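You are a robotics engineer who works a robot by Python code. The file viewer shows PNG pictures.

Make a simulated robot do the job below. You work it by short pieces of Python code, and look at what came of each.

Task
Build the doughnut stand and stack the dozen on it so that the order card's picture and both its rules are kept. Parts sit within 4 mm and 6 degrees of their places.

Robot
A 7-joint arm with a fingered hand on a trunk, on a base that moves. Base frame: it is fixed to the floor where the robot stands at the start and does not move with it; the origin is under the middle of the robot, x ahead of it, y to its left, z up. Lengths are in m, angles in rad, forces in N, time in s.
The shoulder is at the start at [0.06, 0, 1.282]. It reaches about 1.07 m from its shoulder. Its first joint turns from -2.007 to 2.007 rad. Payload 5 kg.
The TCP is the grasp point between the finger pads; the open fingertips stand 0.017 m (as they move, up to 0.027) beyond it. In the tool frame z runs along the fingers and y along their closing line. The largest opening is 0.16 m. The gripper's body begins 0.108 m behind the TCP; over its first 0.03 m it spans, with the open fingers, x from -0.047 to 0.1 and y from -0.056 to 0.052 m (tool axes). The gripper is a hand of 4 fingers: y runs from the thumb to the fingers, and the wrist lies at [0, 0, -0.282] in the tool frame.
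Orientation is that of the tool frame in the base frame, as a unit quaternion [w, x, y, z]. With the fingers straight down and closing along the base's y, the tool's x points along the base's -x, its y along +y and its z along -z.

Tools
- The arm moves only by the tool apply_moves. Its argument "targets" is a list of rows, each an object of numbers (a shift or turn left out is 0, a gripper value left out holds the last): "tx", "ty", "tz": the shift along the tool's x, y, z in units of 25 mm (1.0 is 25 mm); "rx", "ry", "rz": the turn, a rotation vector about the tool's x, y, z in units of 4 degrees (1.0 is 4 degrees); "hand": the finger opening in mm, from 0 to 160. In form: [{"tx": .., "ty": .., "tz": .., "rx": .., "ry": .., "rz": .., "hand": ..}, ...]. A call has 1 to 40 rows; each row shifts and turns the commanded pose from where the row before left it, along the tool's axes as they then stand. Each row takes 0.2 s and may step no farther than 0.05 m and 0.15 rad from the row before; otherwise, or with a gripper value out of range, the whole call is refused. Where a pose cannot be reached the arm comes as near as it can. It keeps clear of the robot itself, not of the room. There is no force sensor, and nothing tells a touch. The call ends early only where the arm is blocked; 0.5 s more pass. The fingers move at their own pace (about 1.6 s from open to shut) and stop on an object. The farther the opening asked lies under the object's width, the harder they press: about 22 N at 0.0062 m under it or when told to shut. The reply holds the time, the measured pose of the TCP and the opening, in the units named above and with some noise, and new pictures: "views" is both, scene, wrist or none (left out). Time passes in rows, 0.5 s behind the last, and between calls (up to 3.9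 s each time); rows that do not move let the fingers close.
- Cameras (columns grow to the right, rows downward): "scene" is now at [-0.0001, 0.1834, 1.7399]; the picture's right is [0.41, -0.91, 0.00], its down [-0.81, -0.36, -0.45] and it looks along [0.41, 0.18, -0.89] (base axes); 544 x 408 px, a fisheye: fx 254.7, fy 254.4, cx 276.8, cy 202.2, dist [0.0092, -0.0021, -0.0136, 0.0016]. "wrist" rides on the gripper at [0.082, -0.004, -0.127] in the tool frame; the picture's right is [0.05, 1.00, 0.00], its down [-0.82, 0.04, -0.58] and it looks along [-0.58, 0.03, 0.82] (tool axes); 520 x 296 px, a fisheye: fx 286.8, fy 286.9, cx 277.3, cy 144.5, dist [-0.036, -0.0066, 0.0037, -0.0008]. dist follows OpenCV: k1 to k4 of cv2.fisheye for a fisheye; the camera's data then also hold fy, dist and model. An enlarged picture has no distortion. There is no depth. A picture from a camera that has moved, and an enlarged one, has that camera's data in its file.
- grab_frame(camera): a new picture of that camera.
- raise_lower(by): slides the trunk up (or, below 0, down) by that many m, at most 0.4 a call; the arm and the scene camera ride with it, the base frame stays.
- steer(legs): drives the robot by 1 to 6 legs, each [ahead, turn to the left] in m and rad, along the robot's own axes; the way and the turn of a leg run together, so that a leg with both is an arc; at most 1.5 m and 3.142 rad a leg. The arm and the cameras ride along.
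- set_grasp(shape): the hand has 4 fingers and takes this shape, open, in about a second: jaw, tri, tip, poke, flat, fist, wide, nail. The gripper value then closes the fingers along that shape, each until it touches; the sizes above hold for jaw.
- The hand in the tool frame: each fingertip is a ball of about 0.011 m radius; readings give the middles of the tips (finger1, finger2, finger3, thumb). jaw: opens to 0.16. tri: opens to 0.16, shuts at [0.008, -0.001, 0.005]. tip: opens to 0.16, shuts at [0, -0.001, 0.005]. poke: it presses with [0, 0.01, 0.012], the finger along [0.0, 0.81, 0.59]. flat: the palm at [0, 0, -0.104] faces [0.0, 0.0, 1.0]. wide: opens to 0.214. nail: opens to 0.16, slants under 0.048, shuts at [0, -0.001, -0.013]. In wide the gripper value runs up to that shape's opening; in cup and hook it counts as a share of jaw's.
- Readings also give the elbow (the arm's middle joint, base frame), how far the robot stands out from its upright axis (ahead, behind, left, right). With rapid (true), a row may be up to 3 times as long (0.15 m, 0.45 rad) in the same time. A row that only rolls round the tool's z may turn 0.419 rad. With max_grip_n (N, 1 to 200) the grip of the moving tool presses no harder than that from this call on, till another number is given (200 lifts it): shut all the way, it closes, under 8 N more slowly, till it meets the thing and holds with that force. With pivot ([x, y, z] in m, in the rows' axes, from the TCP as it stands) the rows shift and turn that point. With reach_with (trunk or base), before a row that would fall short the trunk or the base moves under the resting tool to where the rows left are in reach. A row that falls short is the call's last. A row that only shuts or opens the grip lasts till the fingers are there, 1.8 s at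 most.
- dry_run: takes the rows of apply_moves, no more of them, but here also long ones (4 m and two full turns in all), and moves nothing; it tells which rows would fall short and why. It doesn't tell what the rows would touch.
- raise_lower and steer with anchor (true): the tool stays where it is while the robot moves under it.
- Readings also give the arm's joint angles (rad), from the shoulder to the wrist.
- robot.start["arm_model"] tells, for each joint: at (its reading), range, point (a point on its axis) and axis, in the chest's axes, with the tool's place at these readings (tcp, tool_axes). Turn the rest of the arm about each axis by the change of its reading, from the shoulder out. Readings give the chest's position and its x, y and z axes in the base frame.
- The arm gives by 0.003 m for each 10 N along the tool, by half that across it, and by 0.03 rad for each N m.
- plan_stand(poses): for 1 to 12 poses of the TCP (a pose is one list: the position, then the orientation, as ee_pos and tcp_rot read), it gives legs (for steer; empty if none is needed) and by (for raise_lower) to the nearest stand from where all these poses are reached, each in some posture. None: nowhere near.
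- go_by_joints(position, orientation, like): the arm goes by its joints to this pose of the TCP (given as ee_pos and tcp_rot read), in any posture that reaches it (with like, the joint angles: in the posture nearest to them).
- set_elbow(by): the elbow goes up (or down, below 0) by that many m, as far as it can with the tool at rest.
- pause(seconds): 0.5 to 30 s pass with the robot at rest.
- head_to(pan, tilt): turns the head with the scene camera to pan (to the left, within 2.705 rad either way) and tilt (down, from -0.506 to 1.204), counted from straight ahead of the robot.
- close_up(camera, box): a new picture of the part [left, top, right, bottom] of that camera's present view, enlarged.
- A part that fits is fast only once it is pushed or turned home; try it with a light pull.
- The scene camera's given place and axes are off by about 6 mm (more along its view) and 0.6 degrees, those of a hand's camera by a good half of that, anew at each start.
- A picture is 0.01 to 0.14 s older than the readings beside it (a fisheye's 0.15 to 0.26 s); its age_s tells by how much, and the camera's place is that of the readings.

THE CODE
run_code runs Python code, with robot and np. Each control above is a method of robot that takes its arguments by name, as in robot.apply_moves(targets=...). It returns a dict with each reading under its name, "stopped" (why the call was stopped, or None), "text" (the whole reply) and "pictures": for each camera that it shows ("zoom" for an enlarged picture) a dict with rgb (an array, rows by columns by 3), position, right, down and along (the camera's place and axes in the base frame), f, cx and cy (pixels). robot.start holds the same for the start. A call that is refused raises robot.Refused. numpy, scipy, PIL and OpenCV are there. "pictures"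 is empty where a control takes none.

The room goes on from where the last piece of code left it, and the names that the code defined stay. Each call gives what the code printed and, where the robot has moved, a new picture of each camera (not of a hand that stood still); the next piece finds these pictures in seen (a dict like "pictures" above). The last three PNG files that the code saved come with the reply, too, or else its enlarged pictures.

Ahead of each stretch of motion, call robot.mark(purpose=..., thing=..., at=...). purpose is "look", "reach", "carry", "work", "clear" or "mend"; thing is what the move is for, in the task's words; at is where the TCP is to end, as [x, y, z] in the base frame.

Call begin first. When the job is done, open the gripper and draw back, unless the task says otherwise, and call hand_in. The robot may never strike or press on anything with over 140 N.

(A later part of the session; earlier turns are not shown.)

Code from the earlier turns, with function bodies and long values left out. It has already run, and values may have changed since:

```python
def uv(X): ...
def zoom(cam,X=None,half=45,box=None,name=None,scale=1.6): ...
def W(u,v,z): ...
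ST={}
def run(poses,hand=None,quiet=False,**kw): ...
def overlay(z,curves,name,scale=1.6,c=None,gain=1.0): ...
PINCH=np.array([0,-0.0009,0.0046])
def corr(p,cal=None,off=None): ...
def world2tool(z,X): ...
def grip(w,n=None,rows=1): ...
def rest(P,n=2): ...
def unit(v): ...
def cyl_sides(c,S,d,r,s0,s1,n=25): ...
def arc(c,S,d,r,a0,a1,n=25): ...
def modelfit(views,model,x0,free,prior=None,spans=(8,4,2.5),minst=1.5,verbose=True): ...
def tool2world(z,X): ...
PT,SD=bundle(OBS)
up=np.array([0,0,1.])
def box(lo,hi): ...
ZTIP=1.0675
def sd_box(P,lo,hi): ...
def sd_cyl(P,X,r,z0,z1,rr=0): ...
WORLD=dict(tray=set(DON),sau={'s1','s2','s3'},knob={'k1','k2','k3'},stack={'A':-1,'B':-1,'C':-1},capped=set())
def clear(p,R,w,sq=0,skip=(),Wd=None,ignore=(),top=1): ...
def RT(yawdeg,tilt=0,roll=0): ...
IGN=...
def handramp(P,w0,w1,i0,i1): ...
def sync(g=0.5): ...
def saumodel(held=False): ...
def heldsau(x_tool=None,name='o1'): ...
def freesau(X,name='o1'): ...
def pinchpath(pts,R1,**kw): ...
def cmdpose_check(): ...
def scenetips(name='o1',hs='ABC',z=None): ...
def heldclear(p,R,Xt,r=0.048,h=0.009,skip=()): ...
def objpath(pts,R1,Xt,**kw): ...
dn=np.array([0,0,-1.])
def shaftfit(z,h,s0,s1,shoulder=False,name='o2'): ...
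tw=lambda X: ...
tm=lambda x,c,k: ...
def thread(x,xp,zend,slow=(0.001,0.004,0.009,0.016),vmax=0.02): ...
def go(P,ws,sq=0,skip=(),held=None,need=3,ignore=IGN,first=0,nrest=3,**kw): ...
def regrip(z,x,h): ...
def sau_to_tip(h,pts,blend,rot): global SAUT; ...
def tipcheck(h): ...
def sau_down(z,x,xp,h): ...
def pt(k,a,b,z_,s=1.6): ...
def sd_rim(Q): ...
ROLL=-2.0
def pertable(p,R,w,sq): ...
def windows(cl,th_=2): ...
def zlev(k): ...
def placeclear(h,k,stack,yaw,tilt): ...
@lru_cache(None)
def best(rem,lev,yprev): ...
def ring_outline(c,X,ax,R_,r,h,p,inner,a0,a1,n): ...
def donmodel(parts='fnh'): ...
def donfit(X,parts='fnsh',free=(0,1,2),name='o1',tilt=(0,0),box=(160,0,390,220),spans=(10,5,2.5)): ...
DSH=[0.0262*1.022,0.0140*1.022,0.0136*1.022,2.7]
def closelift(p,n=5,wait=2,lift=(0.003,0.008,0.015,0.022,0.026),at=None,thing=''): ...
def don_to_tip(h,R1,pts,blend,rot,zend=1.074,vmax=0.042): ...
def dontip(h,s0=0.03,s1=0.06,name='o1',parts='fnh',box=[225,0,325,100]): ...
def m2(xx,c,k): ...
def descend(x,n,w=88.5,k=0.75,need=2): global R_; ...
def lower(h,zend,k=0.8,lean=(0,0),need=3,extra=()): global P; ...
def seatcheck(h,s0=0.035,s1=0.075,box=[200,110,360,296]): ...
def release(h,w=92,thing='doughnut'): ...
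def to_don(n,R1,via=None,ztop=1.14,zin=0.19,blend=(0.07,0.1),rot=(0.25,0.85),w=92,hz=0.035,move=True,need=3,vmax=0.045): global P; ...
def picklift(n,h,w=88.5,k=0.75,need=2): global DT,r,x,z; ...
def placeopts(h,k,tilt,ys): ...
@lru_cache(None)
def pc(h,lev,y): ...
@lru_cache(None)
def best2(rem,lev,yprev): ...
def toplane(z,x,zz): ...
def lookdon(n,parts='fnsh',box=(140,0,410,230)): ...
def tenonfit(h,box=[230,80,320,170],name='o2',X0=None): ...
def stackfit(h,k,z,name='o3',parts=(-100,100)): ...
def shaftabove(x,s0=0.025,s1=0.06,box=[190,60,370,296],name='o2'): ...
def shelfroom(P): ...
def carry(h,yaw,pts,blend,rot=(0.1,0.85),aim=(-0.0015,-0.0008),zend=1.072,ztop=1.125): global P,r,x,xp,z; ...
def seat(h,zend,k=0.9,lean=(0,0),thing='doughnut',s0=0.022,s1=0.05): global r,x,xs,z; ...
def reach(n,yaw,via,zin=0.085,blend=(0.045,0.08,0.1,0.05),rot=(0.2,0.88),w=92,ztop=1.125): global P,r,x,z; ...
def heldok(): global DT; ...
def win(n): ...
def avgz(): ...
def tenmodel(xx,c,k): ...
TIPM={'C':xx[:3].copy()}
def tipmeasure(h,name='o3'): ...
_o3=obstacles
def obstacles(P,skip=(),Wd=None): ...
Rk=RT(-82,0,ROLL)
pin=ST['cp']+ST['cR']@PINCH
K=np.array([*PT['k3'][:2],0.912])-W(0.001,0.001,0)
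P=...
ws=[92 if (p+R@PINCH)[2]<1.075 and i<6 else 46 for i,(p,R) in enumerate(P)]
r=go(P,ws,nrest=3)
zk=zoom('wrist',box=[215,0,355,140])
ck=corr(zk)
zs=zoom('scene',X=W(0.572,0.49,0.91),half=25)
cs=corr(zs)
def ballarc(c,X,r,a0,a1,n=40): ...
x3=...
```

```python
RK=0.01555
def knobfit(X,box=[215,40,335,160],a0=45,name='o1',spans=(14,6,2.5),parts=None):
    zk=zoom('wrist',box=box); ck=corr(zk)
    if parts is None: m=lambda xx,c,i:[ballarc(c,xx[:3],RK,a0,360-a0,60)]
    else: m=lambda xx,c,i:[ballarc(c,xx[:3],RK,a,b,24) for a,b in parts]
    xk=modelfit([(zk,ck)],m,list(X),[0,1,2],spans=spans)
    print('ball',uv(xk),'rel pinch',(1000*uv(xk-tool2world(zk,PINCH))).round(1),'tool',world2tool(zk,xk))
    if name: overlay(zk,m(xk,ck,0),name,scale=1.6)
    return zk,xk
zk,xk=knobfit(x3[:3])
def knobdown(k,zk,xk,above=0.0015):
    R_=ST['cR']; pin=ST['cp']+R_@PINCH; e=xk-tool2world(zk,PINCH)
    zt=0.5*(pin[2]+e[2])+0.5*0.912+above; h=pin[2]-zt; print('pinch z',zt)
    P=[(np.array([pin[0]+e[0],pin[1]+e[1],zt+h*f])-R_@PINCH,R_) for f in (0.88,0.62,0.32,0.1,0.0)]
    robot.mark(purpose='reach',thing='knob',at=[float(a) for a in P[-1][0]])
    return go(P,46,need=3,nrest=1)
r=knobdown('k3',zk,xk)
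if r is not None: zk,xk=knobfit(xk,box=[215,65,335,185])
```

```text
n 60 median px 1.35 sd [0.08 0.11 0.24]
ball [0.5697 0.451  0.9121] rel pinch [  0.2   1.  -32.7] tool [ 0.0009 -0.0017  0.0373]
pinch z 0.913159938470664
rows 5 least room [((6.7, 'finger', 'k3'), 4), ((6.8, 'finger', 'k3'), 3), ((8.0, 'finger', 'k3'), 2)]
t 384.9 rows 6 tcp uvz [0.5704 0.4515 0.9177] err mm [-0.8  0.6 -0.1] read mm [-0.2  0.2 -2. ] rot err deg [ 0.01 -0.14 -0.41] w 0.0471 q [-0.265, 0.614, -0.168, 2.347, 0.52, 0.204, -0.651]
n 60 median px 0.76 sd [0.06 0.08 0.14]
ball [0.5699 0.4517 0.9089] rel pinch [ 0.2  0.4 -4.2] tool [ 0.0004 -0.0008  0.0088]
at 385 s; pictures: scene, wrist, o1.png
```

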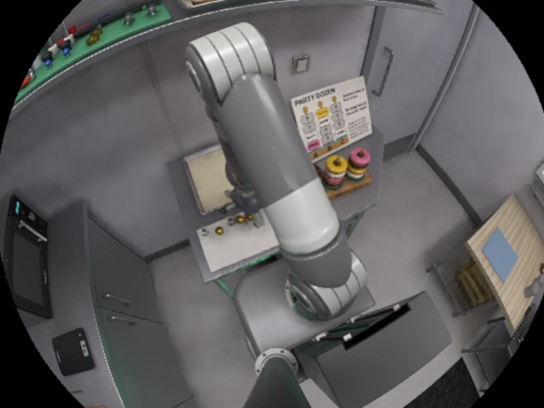

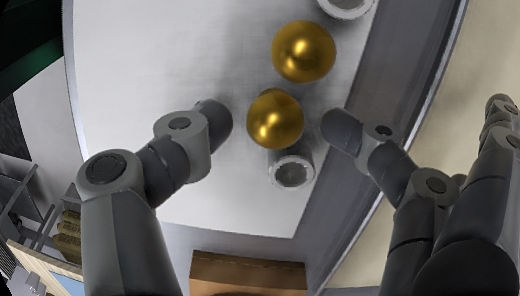

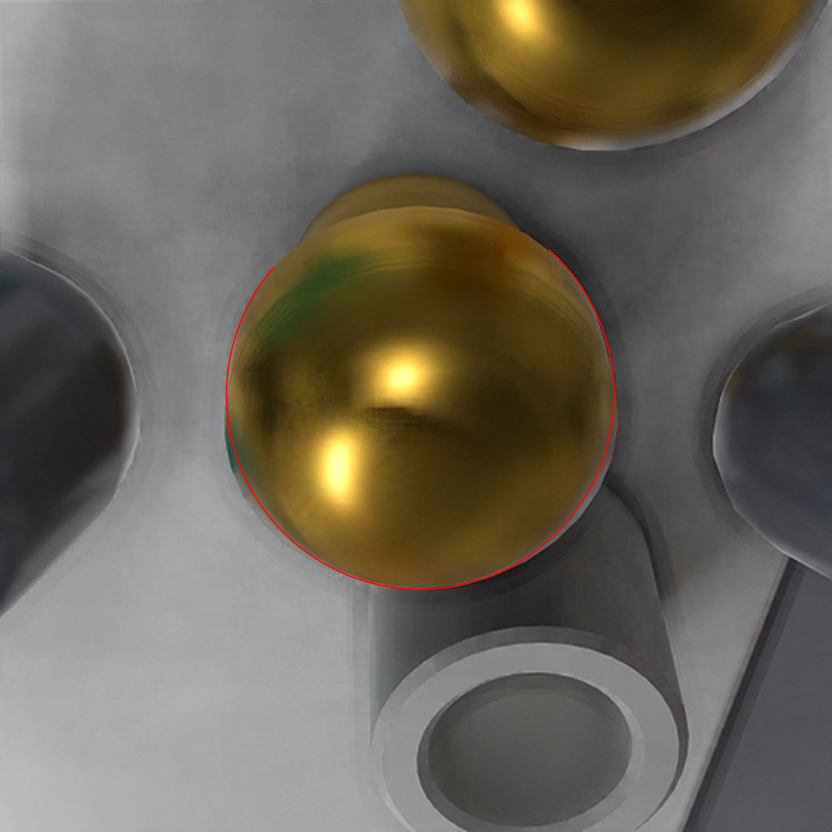

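```python
r=grip(0,6,rows=3); print(ST['tips'])
zk,xk=knobfit(xk,box=[215,65,335,185],parts=[(30,65),(115,245),(295,330)])
```

```text
t 387.0 w 0.0274 tips [[-0.0001, 0.0241, 0.0059], [-0.0008, -0.0264, 0.0044]] read mm [ 0.3 -0.  -2. ]
[[ 0.0305  0.1047  0.0002]
 [-0.0001  0.0241  0.0059]
 [-0.0295  0.1069 -0.0013]
 [-0.0008 -0.0264  0.0044]]
n 72 median px 0.51 sd [0.04 0.06 0.12]
ball [0.5713 0.4514 0.9102] rel pinch [ 1.1  0.2 -2.9] tool [0.     0.0002 0.0076]
at 387 s; pictures: scene, wrist, o1.png
```

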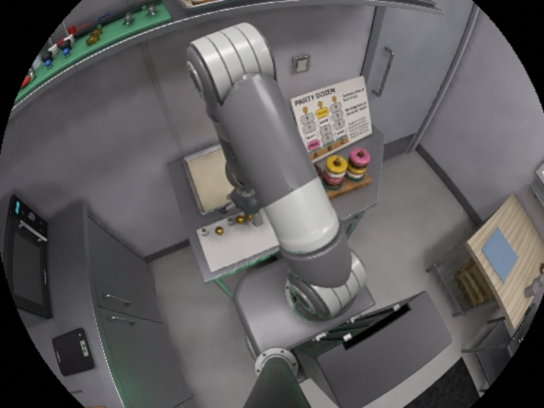

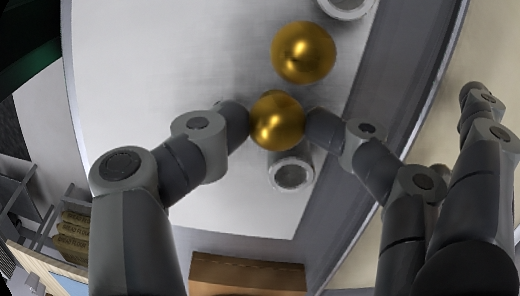

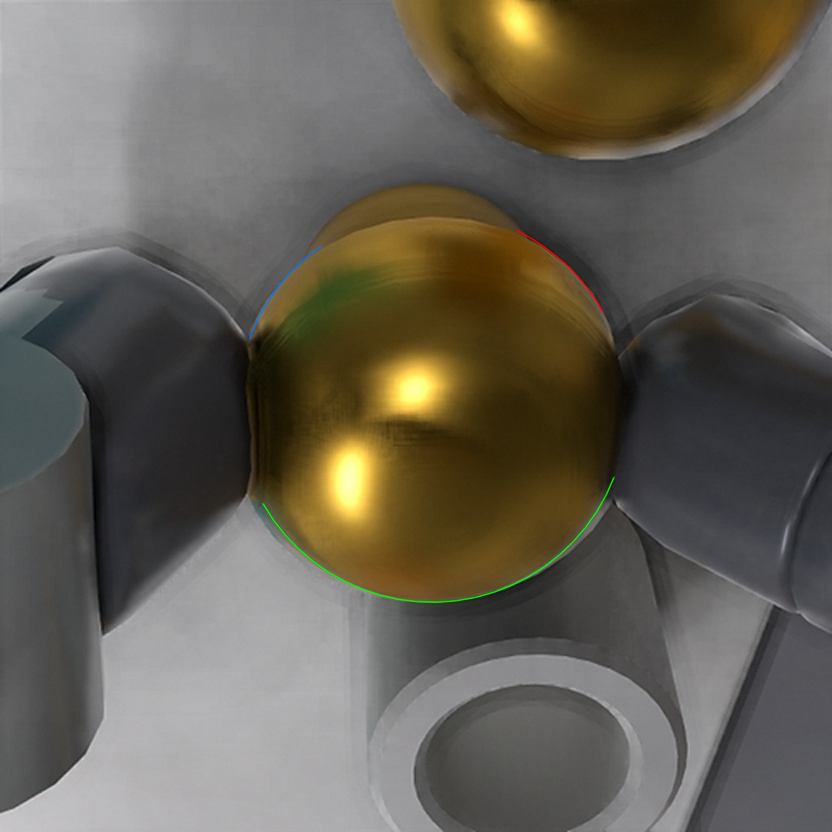

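```python
zn=zoom('wrist',box=[250,75,300,125]); cn=corr(zn)
mn=lambda xx,c,i:[arc(c,xx[:3],up,xx[3],-58,58,50)]
for r0 in (0.009,0.0105):
    xn=modelfit([(zn,cn)],mn,[*(xk[:2]+W(-0.001,0.0105-r0,0)[:2]),0.8922,r0],[0,1,3],spans=(20,8,4,2.5)); print(uv(xn[:3]),xn[3],'tool',world2tool(zn,xn[:3]))
overlay(zn,mn(xn,cn,0),'o1',scale=1.6,gain=1.4)
zk0=zk; print('cam err',(1000*uv(tool2world(zn,np.zeros(3))-ST['cp'])).round(1))
# k2 and the cups in both cameras
zs=zoom('scene',X=W(0.572,0.53,0.91),half=20,name='o2')
```

```text
n 50 median px 0.13 sd [0.03 0.04 0.04]
[0.5709 0.4517 0.8922] 0.010882155711223132 tool [ 0.0004 -0.0008  0.0255]
n 50 median px 0.13 sd [0.03 0.04 0.04]
[0.5709 0.4517 0.8922] 0.010882138175812102 tool [ 0.0004 -0.0008  0.0255]
cam err [-0.3  0.4 -0.1]
at 387 s; pictures: o1.png, o2.png
```

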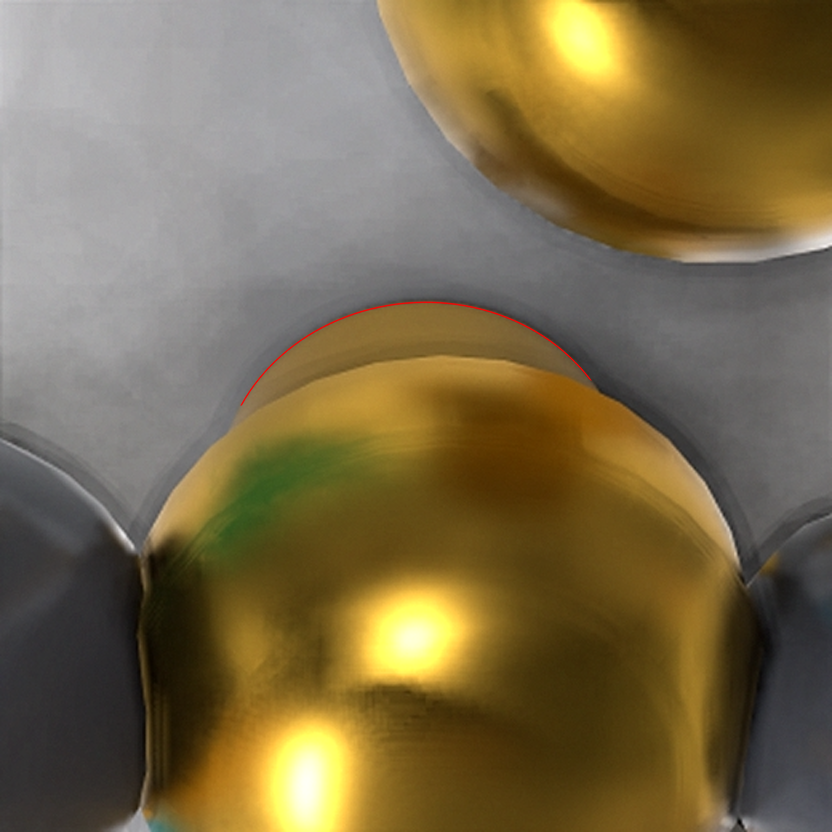

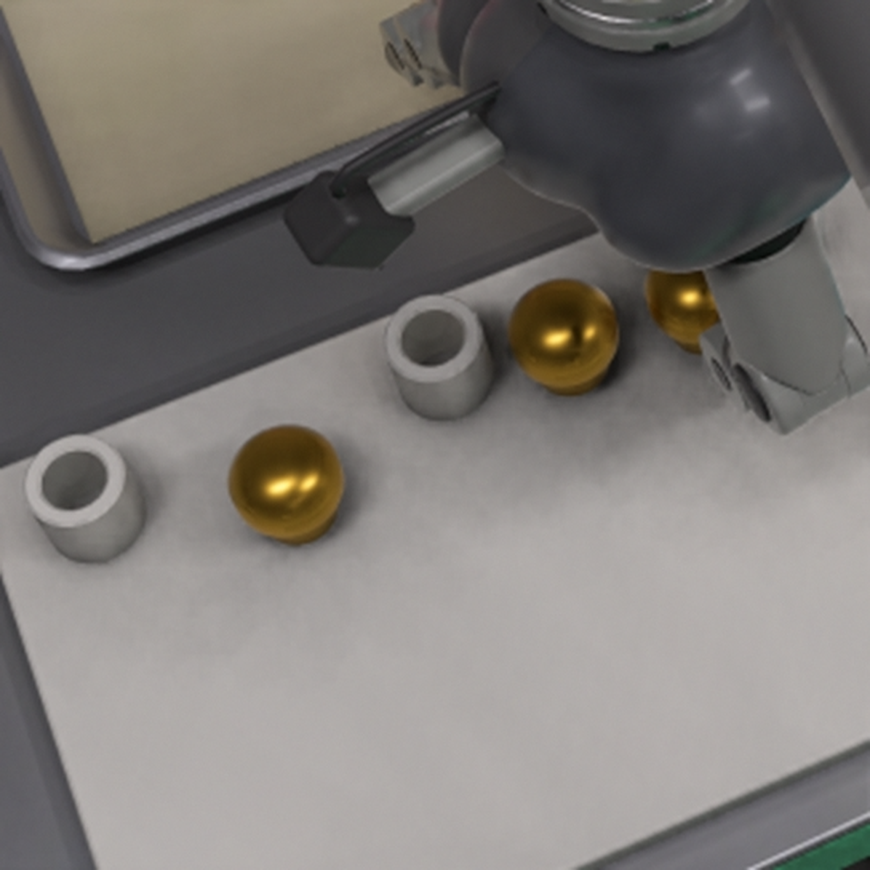

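```python
RN=0.0109; NT=world2tool(zn,xn[:3]); BT=world2tool(zk,xk); HK=0.018
def knobcarry(k,h,yaw,aim=(-0.0017,-0.0006),hover=0.014):
    global P,r
    R1=RT(yaw,0,ROLL); F=ST['cp']+ST['cR']@NT; top=np.array([*TIPM[h][:2],0])+W(aim[0],aim[1],0)
    WORLD['knob'].discard(k)
    via=W(0.578,0.29,1.118)
    P=objpath([F+[0,0,0.085],via,top+[0,0,1.118],top+[0,0,ZTIP+hover]],R1,NT,vmax=0.04,wmax=0.13,blend=[0.045,0.06,0.03],rot=(0.2,0.85))
    P=[(ST['cp']+[0,0,a],ST['cR']) for a in (0.003,)]+P
    robot.mark(purpose='carry',thing='knob onto post '+h,at=[float(a) for a in top+[0,0,ZTIP-0.012]-R1@NT])
    print('foot room',sorted([(heldclear(p,R,NT,0.011,0.0),i) for i,(p,R) in enumerate(P)][3:])[:2],shelfroom(P))
    r=go(P,31,sq=1.15,need=4,nrest=3)
def knobnow(name='o1'):
    """ball and foot of the held knob"""
    zk=zoom('wrist',box=[225,65,325,165]); ck=corr(zk)
    mb=lambda xx,c,i:[ballarc(c,xx[:3],RK,a,b,24) for a,b in [(36,65),(115,245),(295,324)]]
    xb=modelfit([(zk,ck)],mb,list(tool2world(zk,BT)),[0,1,2],spans=(10,5,2.5))
    mn=lambda xx,c,i:[arc(c,np.array([xx[0],xx[1],xb[2]-HK]),up,RN,-50,50,50)]
    xn=modelfit([(zk,ck)],mn,list(tool2world(zk,NT)),[0,1],spans=(10,5,2.5)); xn[2]=xb[2]-HK
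    print('ball',uv(xb),'tool',world2tool(zk,xb),'foot',uv(xn),'tool',world2tool(zk,xn),'lean mm',(1000*uv(xb-xn)[:2]).round(1))
    if name: overlay(zk,mb(xb,ck,0)+mn(xn,ck,0),name,scale=1.6,gain=1.3)
    return zk,xb,xn
knobcarry('k3','C',-82)
if r is not None:
    zk,xb,xn=knobnow(); zp=zoom('wrist',box=[240,50,310,120],name='o2')
```

```text
foot room [((10.7, 'cupp3'), 3), ((14.0, 'postC'), 21)] 0.089
rows 22 least room [((9.0, 'spare', 'rim'), 0), ((9.7, 'spare', 'rim'), 1), ((11.4, 'finger', 'cupp3'), 2)]
t 392.2 rows 25 tcp uvz [ 0.5714 -0.0116  1.1071] err mm [1.8 0.9 0.1] read mm [1.1 2.5 0.2] rot err deg [-0.07 -0.11 -0.44] w 0.0268 q [0.375, 0.611, -0.634, 1.702, 0.161, 1.126, -1.663]
n 72 median px 0.53 sd [0.04 0.05 0.1 ]
n 50 median px 0.09 sd [0.02 0.01]
ball [ 0.5718 -0.0114  1.0997] tool [0.0002 0.0001 0.0074] foot [ 0.5714 -0.0112  1.0817] tool [ 0.0005 -0.0009  0.0254] lean mm [ 0.4 -0.2]
at 392 s; pictures: scene, wrist, o1.png, o2.png
```

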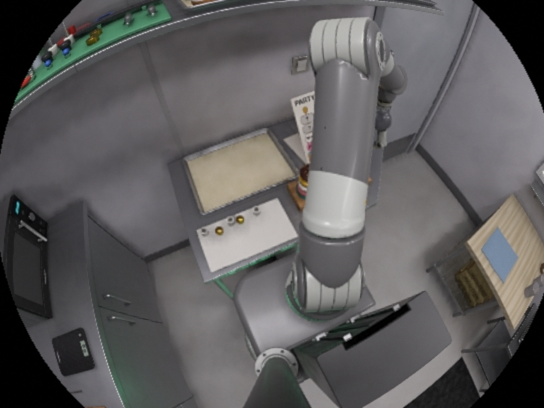

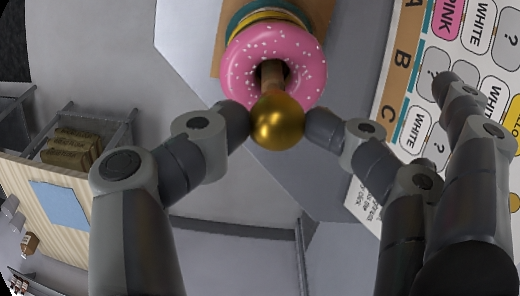

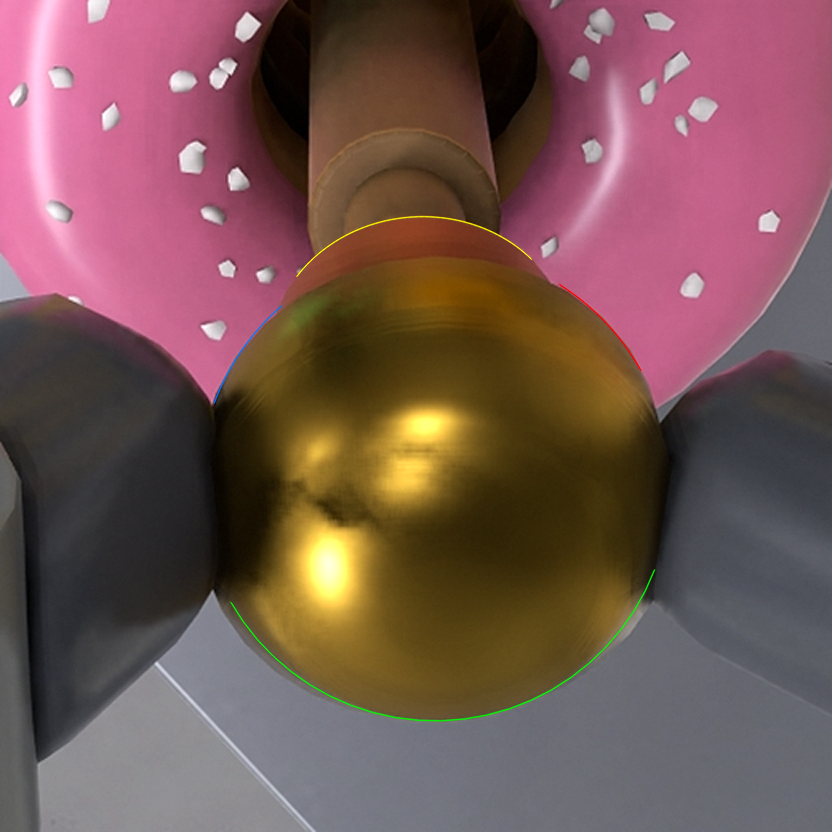

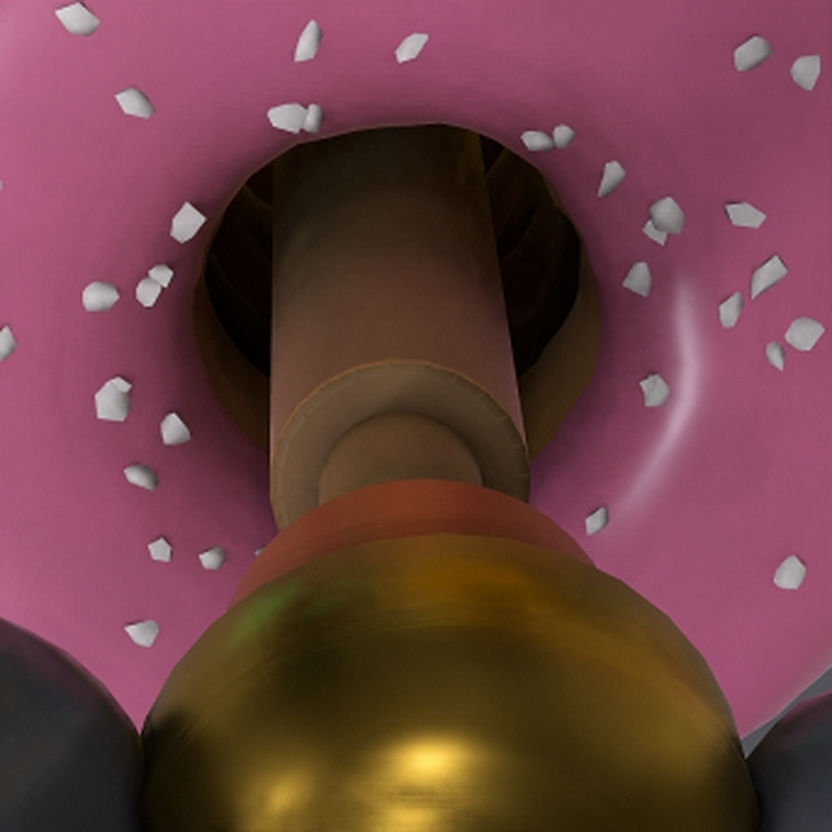

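```python
def shoulderfit(h,name='o2',box=[240,50,310,120]):
    zp=zoom('wrist',box=box); c=corr(zp)
    def m(xx,c,k):
        X=xx[:3]; return [arc(c,X-[0,0,0.0114],up,0.005,-70,70,24),arc(c,X-[0,0,0.0114],up,0.0083,-60,60,30)]+cyl_sides(c,X,dn,0.008,0.013,0.03,20)
    xx=modelfit([(zp,c)],m,[*TIPM[h][:2],1.0673],[0,1],spans=(24,10,4,2.5))
    x3_=modelfit([(zp,c)],m,xx,[0,1,2],spans=(4,2.5))
    print('tip (z known)',uv(xx),'tip (by size)',uv(x3_))
    if name: overlay(zp,m(xx,c,0),name,scale=1.6,gain=1.5)
    return xx,x3_
xa,xb3=shoulderfit('C'); print('tip-foot',(1000*uv(xa-xn)).round(2),(1000*uv(xb3-xn)).round(2))
```

```text
n 94 median px 0.32 sd [0.01 0.01]
n 94 median px 0.24 sd [0.05 0.08 0.22]
tip (z known) [ 0.5713 -0.013   1.0673] tip (by size) [ 0.5714 -0.0131  1.0668]
tip-foot [ -0.06  -1.77 -14.42] [ -0.01  -1.96 -14.89]
at 392 s; pictures: o2.png
```

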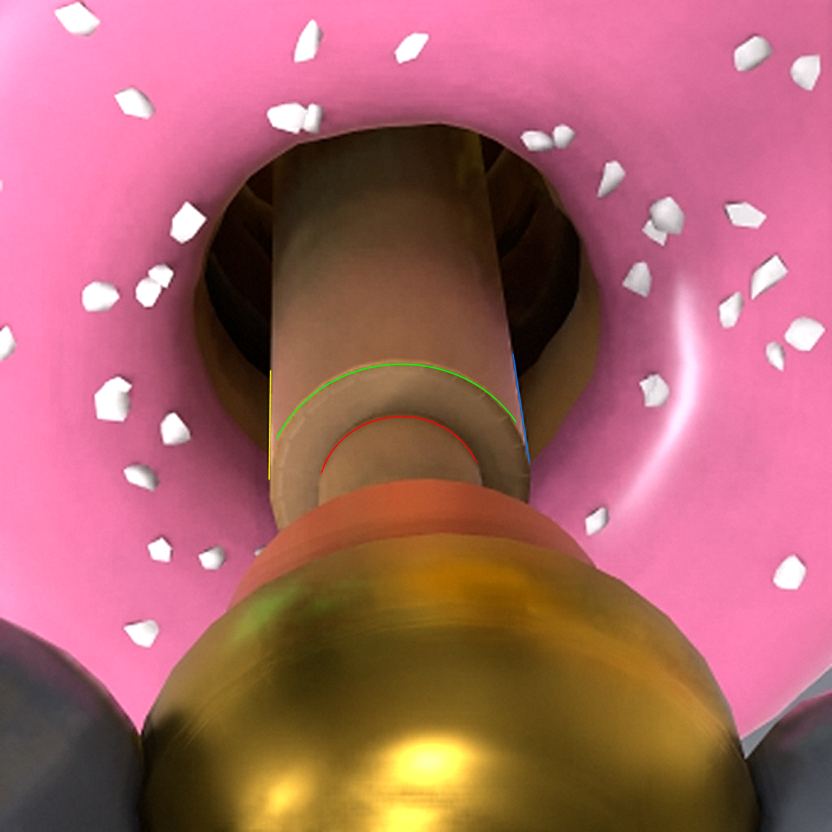

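```python
def knoblower(h,d,depth=0.007):
    p0=ST['cp']+np.array([d[0],d[1],0]); D=-d[2]+depth
    P=[(p0-[0,0,a],ST['cR']) for a in (0.003,0.008,0.012,0.012+(D-0.012)*0.35,0.012+(D-0.012)*0.7,D)]
    robot.mark(purpose='carry',thing='knob onto post '+h,at=[float(a) for a in P[-1][0]])
    return run(rest(P,2))
d=xa-xn; d[:2]*=0.87
r=knoblower('C',d); print(ST['tips'])
zk,xb,xn=knobnow()
```

```text
t 393.9 rows 8 tcp uvz [ 0.5714 -0.0134  1.0864] err mm [1.9 0.7 0.7] read mm [ 2.7 -0.8 -0.1] rot err deg [-0.01 -0.09 -0.33] w 0.0268 q [0.394, 0.644, -0.613, 1.705, 0.195, 1.084, -1.669]
[[ 0.0293  0.0945  0.005 ]
 [-0.0003  0.0236  0.006 ]
 [-0.0303  0.0967  0.0043]
 [-0.0008 -0.0264  0.0044]]
n 72 median px 0.59 sd [0.03 0.05 0.1 ]
n 50 median px 0.11 sd [0.02 0.01]
ball [ 0.5718 -0.0132  1.0789] tool [0.0002 0.0001 0.0075] foot [ 0.5714 -0.0129  1.0609] tool [ 0.0005 -0.0009  0.0254] lean mm [ 0.4 -0.3]
at 394 s; pictures: scene, wrist, o1.png
```

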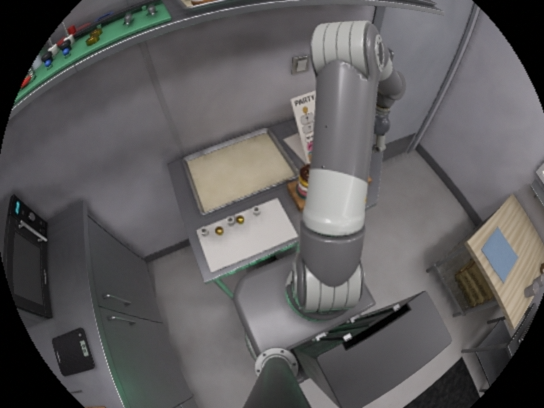

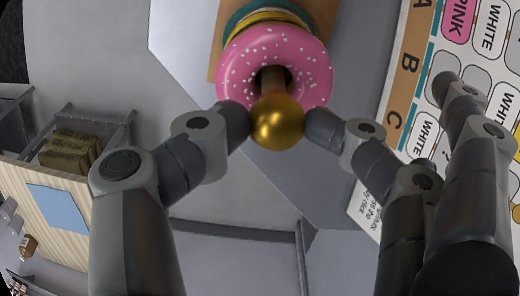

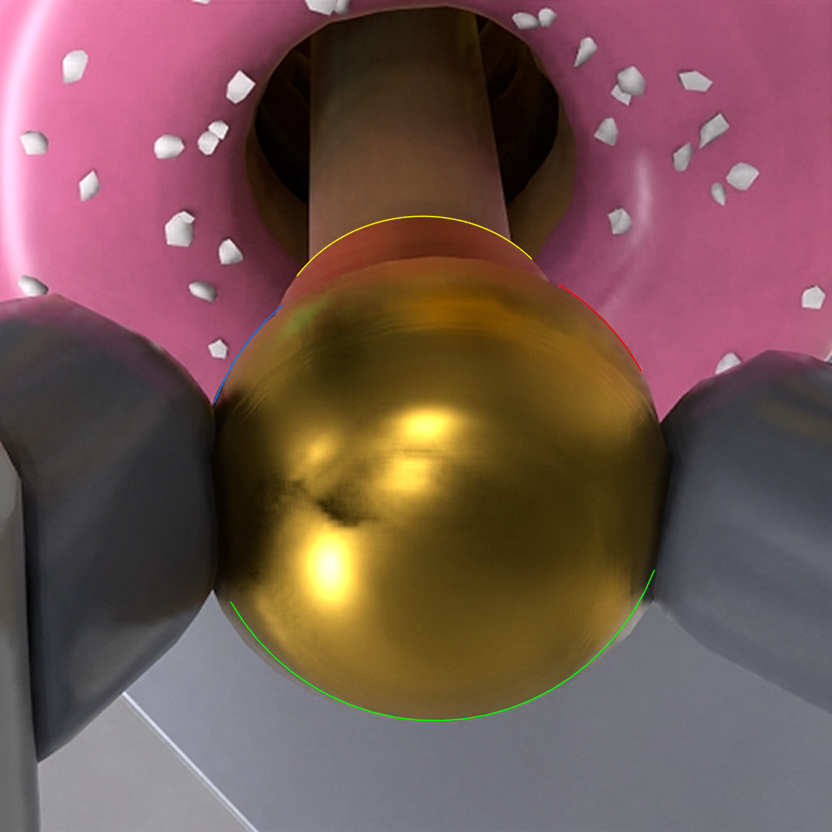

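```python
def donref(h,name=None):
    """the top doughnut as a fixed mark in the same picture"""
    zd=zoom('wrist',box=[200,0,360,160]); c=corr(zd)
    m=lambda xx,c,k:[ring_outline(c,xx[:3],[0,0,1],*DSH,False,-85,85,60),ring_outline(c,xx[:3],[0,0,1],*DSH,True,-45,45,14)]
    xx=modelfit([(zd,c)],m,[*TIPM[h][:2],1.025],[0,1,2],spans=(14,6,2.5),verbose=False)
    if name: overlay(zd,m(xx,c,0),name,scale=1.2)
    return xx
def kstate(h):
    global zk,xb,xn,BT,NT
    zk,xb,xn=knobnow(); xd=donref(h,'o2'); BT=world2tool(zk,xb); NT=world2tool(zk,xn)
    print('foot over doughnut mm',(1000*uv(xn-xd)).round(2),'doughnut',uv(xd),'tips',ST['tips'][[1,3]].tolist())
kstate('C')
p0=ST['cp'].copy()
robot.mark(purpose='work',thing='press the knob on post C till it clicks',at=[float(a) for a in p0-[0,0,0.011]])
r=run(rest([(p0-[0,0,a],ST['cR']) for a in (0.0005,0.0012,0.002,0.003,0.004,0.0052,0.0065)],2),max_grip_n=20)
kstate('C')
```

```text
n 72 median px 0.54 sd [0.03 0.05 0.1 ]
n 50 median px 0.1 sd [0.02 0.01]
ball [ 0.5718 -0.0132  1.0789] tool [0.0002 0.0001 0.0074] foot [ 0.5714 -0.0129  1.0609] tool [ 0.0005 -0.0009  0.0254] lean mm [ 0.4 -0.3]
foot over doughnut mm [-0.55 -2.03 37.03] doughnut [ 0.5719 -0.0109  1.0239] tips [[-0.0003, 0.0236, 0.006], [-0.0008, -0.0264, 0.0044]]
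t 395.8 rows 9 tcp uvz [ 0.5723 -0.0139  1.0822] err mm [2.8 0.1 3.1] read mm [3.2 0.7 3. ] rot err deg [-0.07 -0.12 -0.38] w 0.0274 q [0.394, 0.651, -0.609, 1.707, 0.202, 1.073, -1.665]
n 72 median px 0.51 sd [0.03 0.05 0.1 ]
n 50 median px 0.1 sd [0.02 0.01]
ball [ 0.5726 -0.0137  1.0759] tool [0.0002 0.0001 0.0063] foot [ 0.5724 -0.0133  1.0579] tool [ 0.0007 -0.0007  0.0243] lean mm [ 0.2 -0.4]
foot over doughnut mm [ 0.26 -1.63 33.39] doughnut [ 0.5721 -0.0117  1.0245] tips [[0.0, 0.0216, 0.0052], [0.0, -0.0247, 0.0026]]
at 396 s; pictures: scene, wrist, o1.png, o2.png
```

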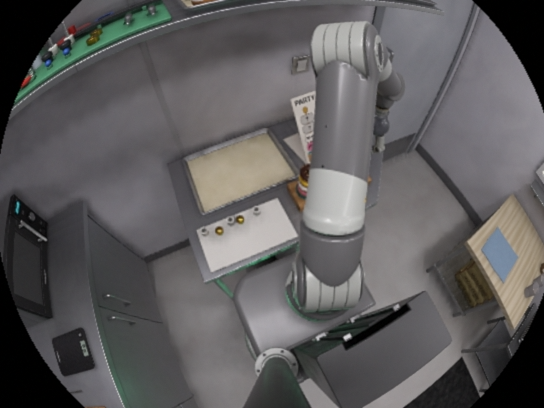

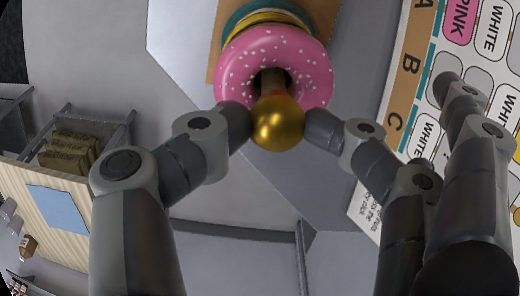

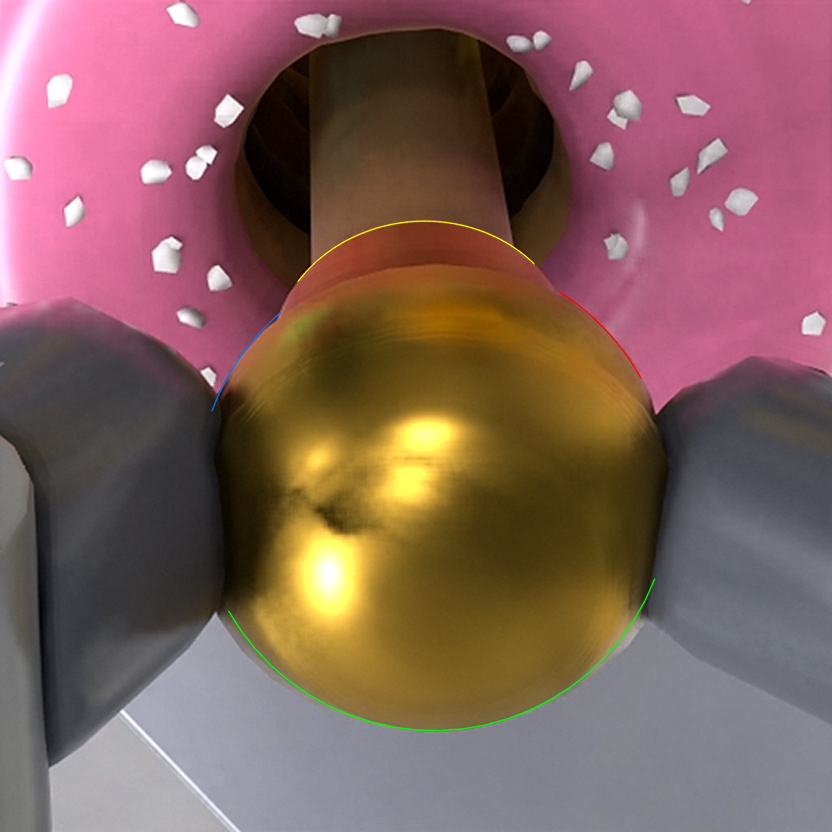

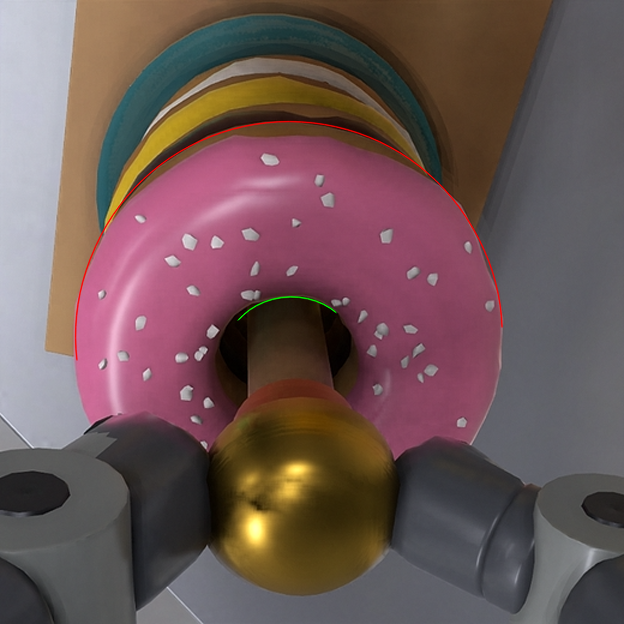

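```python
p1=ST['cp'].copy()
r=run(rest([(p1-[0,0,a],ST['cR']) for a in (0.0017,0.0034,0.005)],2))
kstate('C')
```

```text
t 396.9 rows 5 tcp uvz [ 0.5728 -0.0132  1.0812] err mm [3.3 0.9 7.1] read mm [ 2.2 -0.4  7. ] rot err deg [-0.19 -0.44 -0.41] w 0.0278 q [0.398, 0.653, -0.606, 1.707, 0.208, 1.066, -1.667]
n 72 median px 0.56 sd [0.04 0.06 0.11]
n 50 median px 0.1 sd [0.02 0.01]
ball [ 0.5734 -0.013   1.0755] tool [0.0001 0.0004 0.0057] foot [ 0.5732 -0.0125  1.0575] tool [ 0.0008 -0.0004  0.0237] lean mm [ 0.2 -0.4]
foot over doughnut mm [ 0.18 -2.06 33.29] doughnut [ 0.573  -0.0105  1.0242] tips [[0.0002, 0.0229, 0.0055], [0.0, -0.0238, 0.0025]]
at 397 s; pictures: scene, wrist, o1.png, o2.png
```

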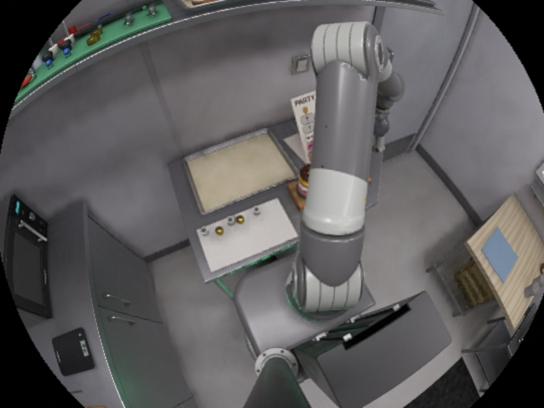

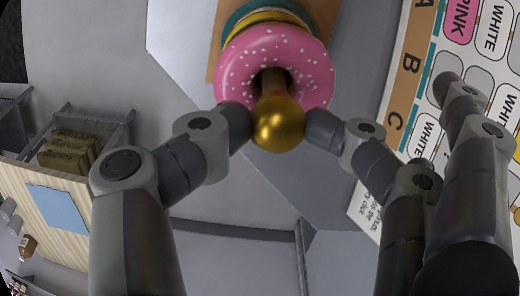

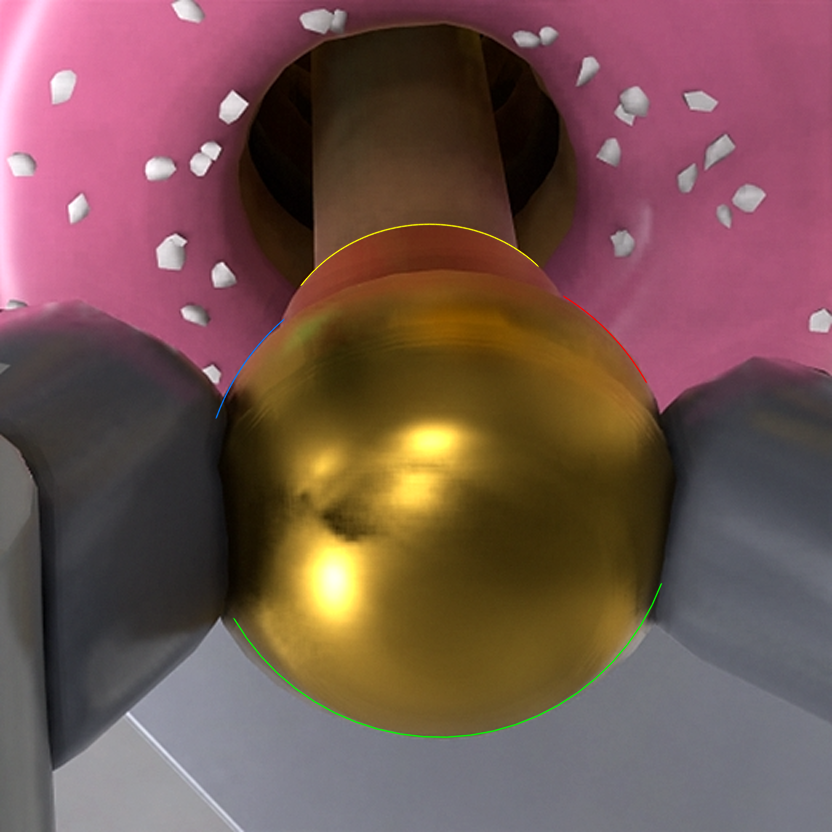

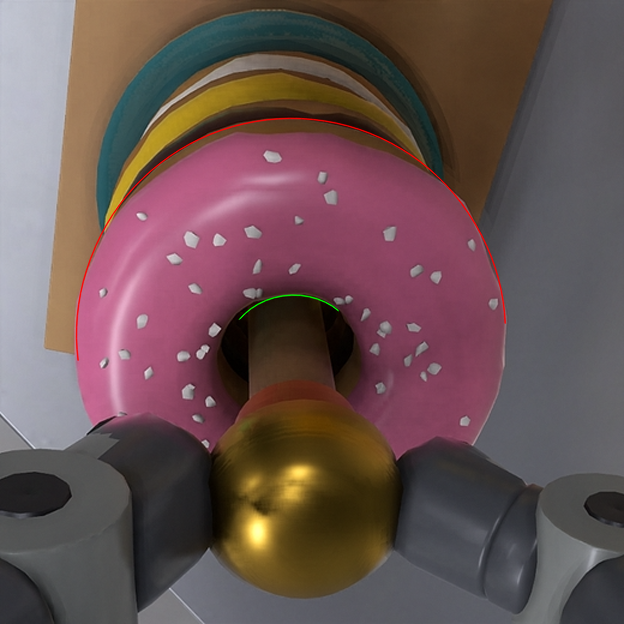

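```python
p2=ST['cp'].copy()
r=run(rest([(p2-[0,0,a],ST['cR']) for a in (0.0018,0.0036)],2),max_grip_n=25)
kstate('C')
```

```text
t 397.8 rows 4 tcp uvz [ 0.5713 -0.0133  1.0815] err mm [ 1.7  0.8 11. ] read mm [ 2.3 -1.1  9.7] rot err deg [-0.22 -0.49 -0.43] w 0.0282 q [0.4, 0.654, -0.604, 1.707, 0.209, 1.061, -1.667]
n 72 median px 0.6 sd [0.04 0.06 0.11]
n 50 median px 0.11 sd [0.02 0.01]
ball [ 0.5722 -0.0131  1.0762] tool [0.0001 0.0007 0.0053] foot [ 0.5718 -0.0126  1.0582] tool [ 0.0008 -0.0002  0.0233] lean mm [ 0.3 -0.5]
foot over doughnut mm [ 0.86 -2.37 33.06] doughnut [ 0.571  -0.0102  1.0252] tips [[0.0002, 0.0229, 0.0055], [0.0, -0.0238, 0.0025]]
at 398 s; pictures: scene, wrist, o1.png, o2.png
```

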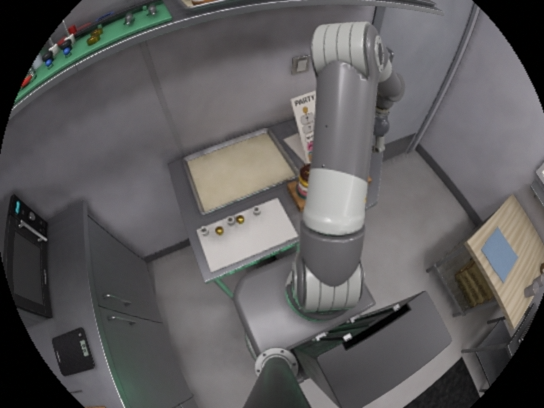

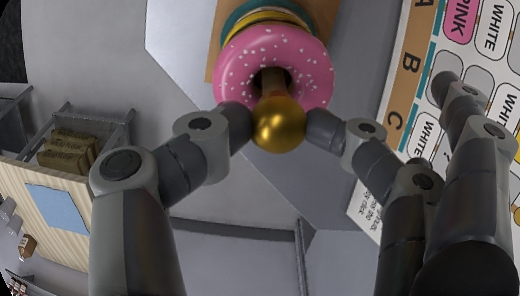

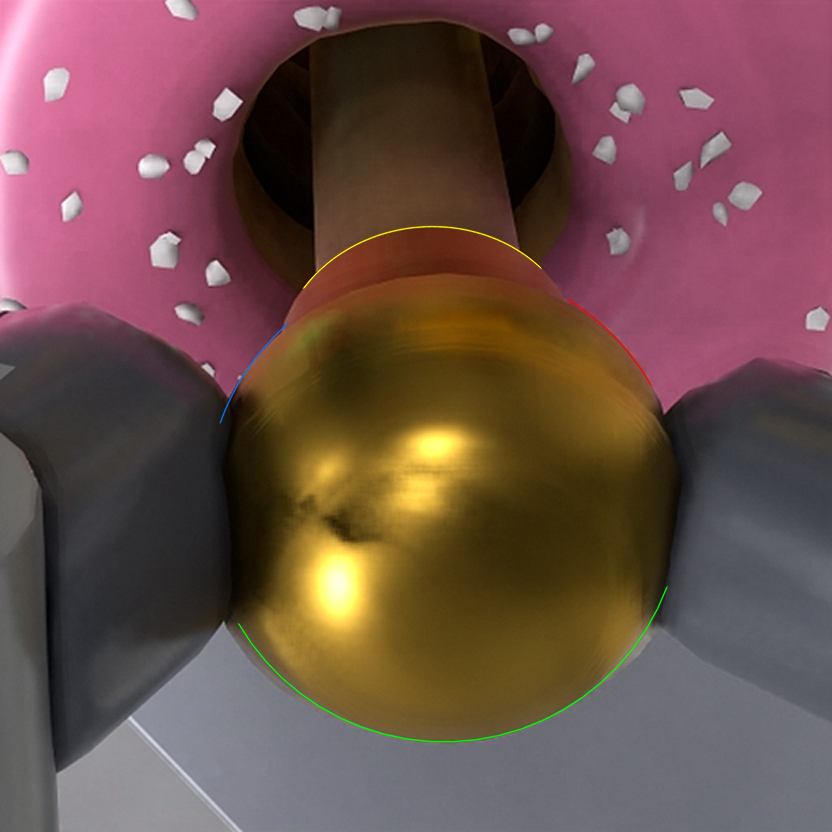

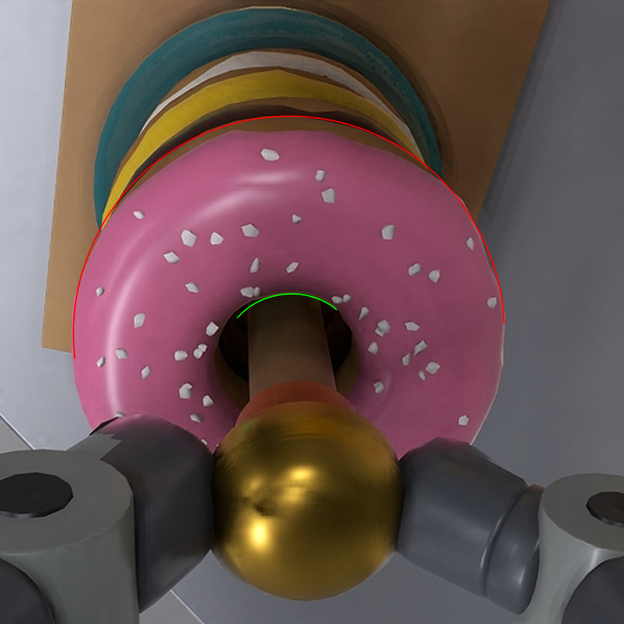

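```python
p3=ST['cp'].copy(); sh=W(-0.0008,0.0012,0)
robot.mark(purpose='work',thing='light pull on the knob of post C',at=[float(a) for a in p3+[0,0,0.014]])
r=run(rest([(p3+sh*f+[0,0,a],ST['cR']) for a,f in ((0.004,0.3),(0.009,0.8),(0.0125,1),(0.0145,1))],2))
kstate('C')
```

```text
t 399.1 rows 6 tcp uvz [ 0.5717 -0.0117  1.0856] err mm [3.  1.2 0.6] read mm [ 1.8 -0.1  0.3] rot err deg [-0.09 -0.17 -0.36] w 0.0271 q [0.394, 0.639, -0.607, 1.712, 0.194, 1.077, -1.663]
n 72 median px 0.55 sd [0.04 0.06 0.1 ]
n 50 median px 0.09 sd [0.02 0.01]
ball [ 0.5724 -0.0115  1.0791] tool [0.0001 0.0005 0.0065] foot [ 0.5722 -0.0111  1.0611] tool [ 0.0005 -0.0003  0.0245] lean mm [ 0.1 -0.3]
foot over doughnut mm [-0.72 -0.07 36.5 ] doughnut [ 0.5729 -0.0111  1.0246] tips [[0.0002, 0.0229, 0.0055], [0.0, -0.0238, 0.0025]]
at 399 s; pictures: scene, wrist, o1.png, o2.png
```

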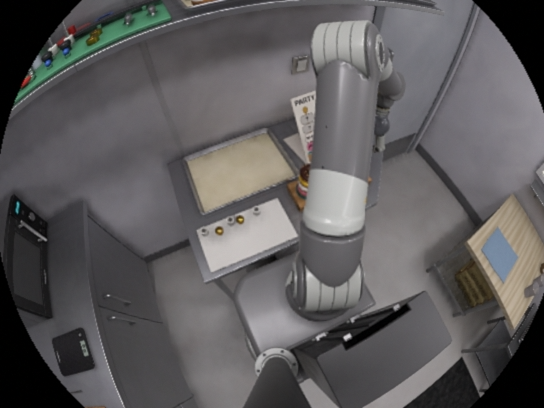

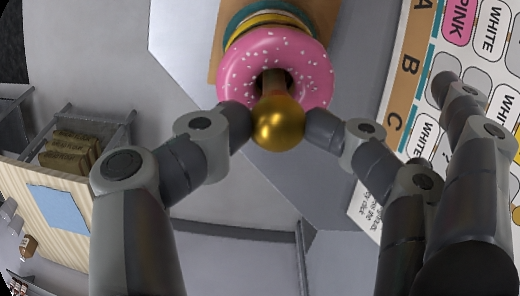

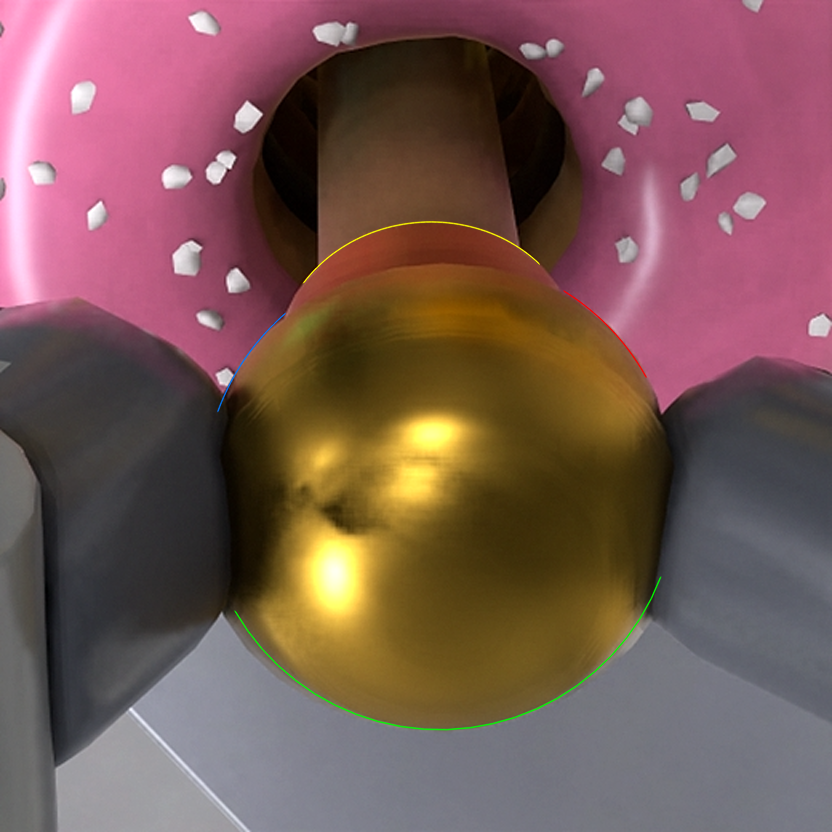

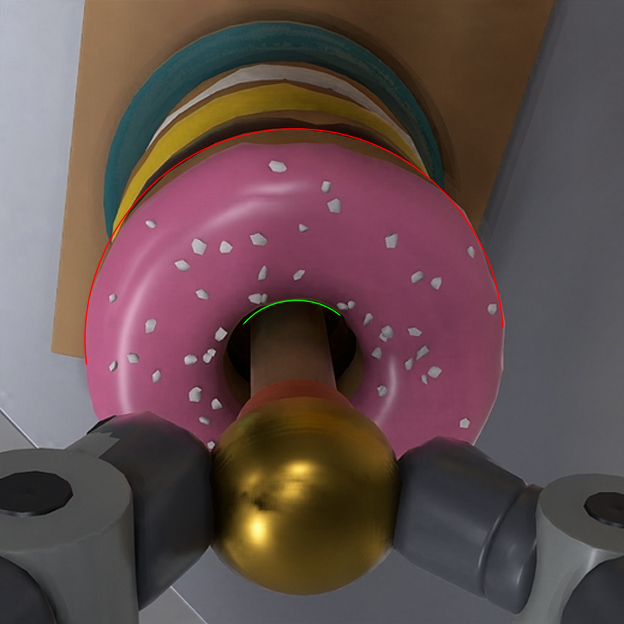

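```python
za=zoom('wrist',box=[250,55,300,105])
p4=ST['cp'].copy()
r=run(rest([(p4+[0,0,a],ST['cR']) for a in (0.002,0.0038)],2))
kstate('C'); zb=zoom('wrist',box=[250,55,300,105],name='o3')
c=corr(zb); overlay(zb,[arc(c,np.array([*xn[:2],1.0559]),up,0.0083,-70,70,30)],'o2',scale=1.2,gain=1.8)
```

```text
t 400.0 rows 4 tcp uvz [ 0.5711 -0.0134  1.0902] err mm [ 2.4 -0.6  1.4] read mm [2.8 1.6 0.1] rot err deg [-0.02 -0.03 -0.39] w 0.0271 q [0.394, 0.635, -0.609, 1.709, 0.187, 1.084, -1.662]
n 72 median px 0.5 sd [0.04 0.06 0.1 ]
n 50 median px 0.09 sd [0.02 0.01]
ball [ 0.5718 -0.0132  1.0837] tool [0.0001 0.0005 0.0065] foot [ 0.5716 -0.0129  1.0657] tool [ 0.0005 -0.0003  0.0245] lean mm [ 0.2 -0.4]
foot over doughnut mm [-0.78 -0.6  40.46] doughnut [ 0.5724 -0.0123  1.0252] tips [[0.0002, 0.0229, 0.0055], [0.0, -0.0238, 0.0025]]
at 400 s; pictures: scene, wrist, o1.png, o3.png, o2.png
```

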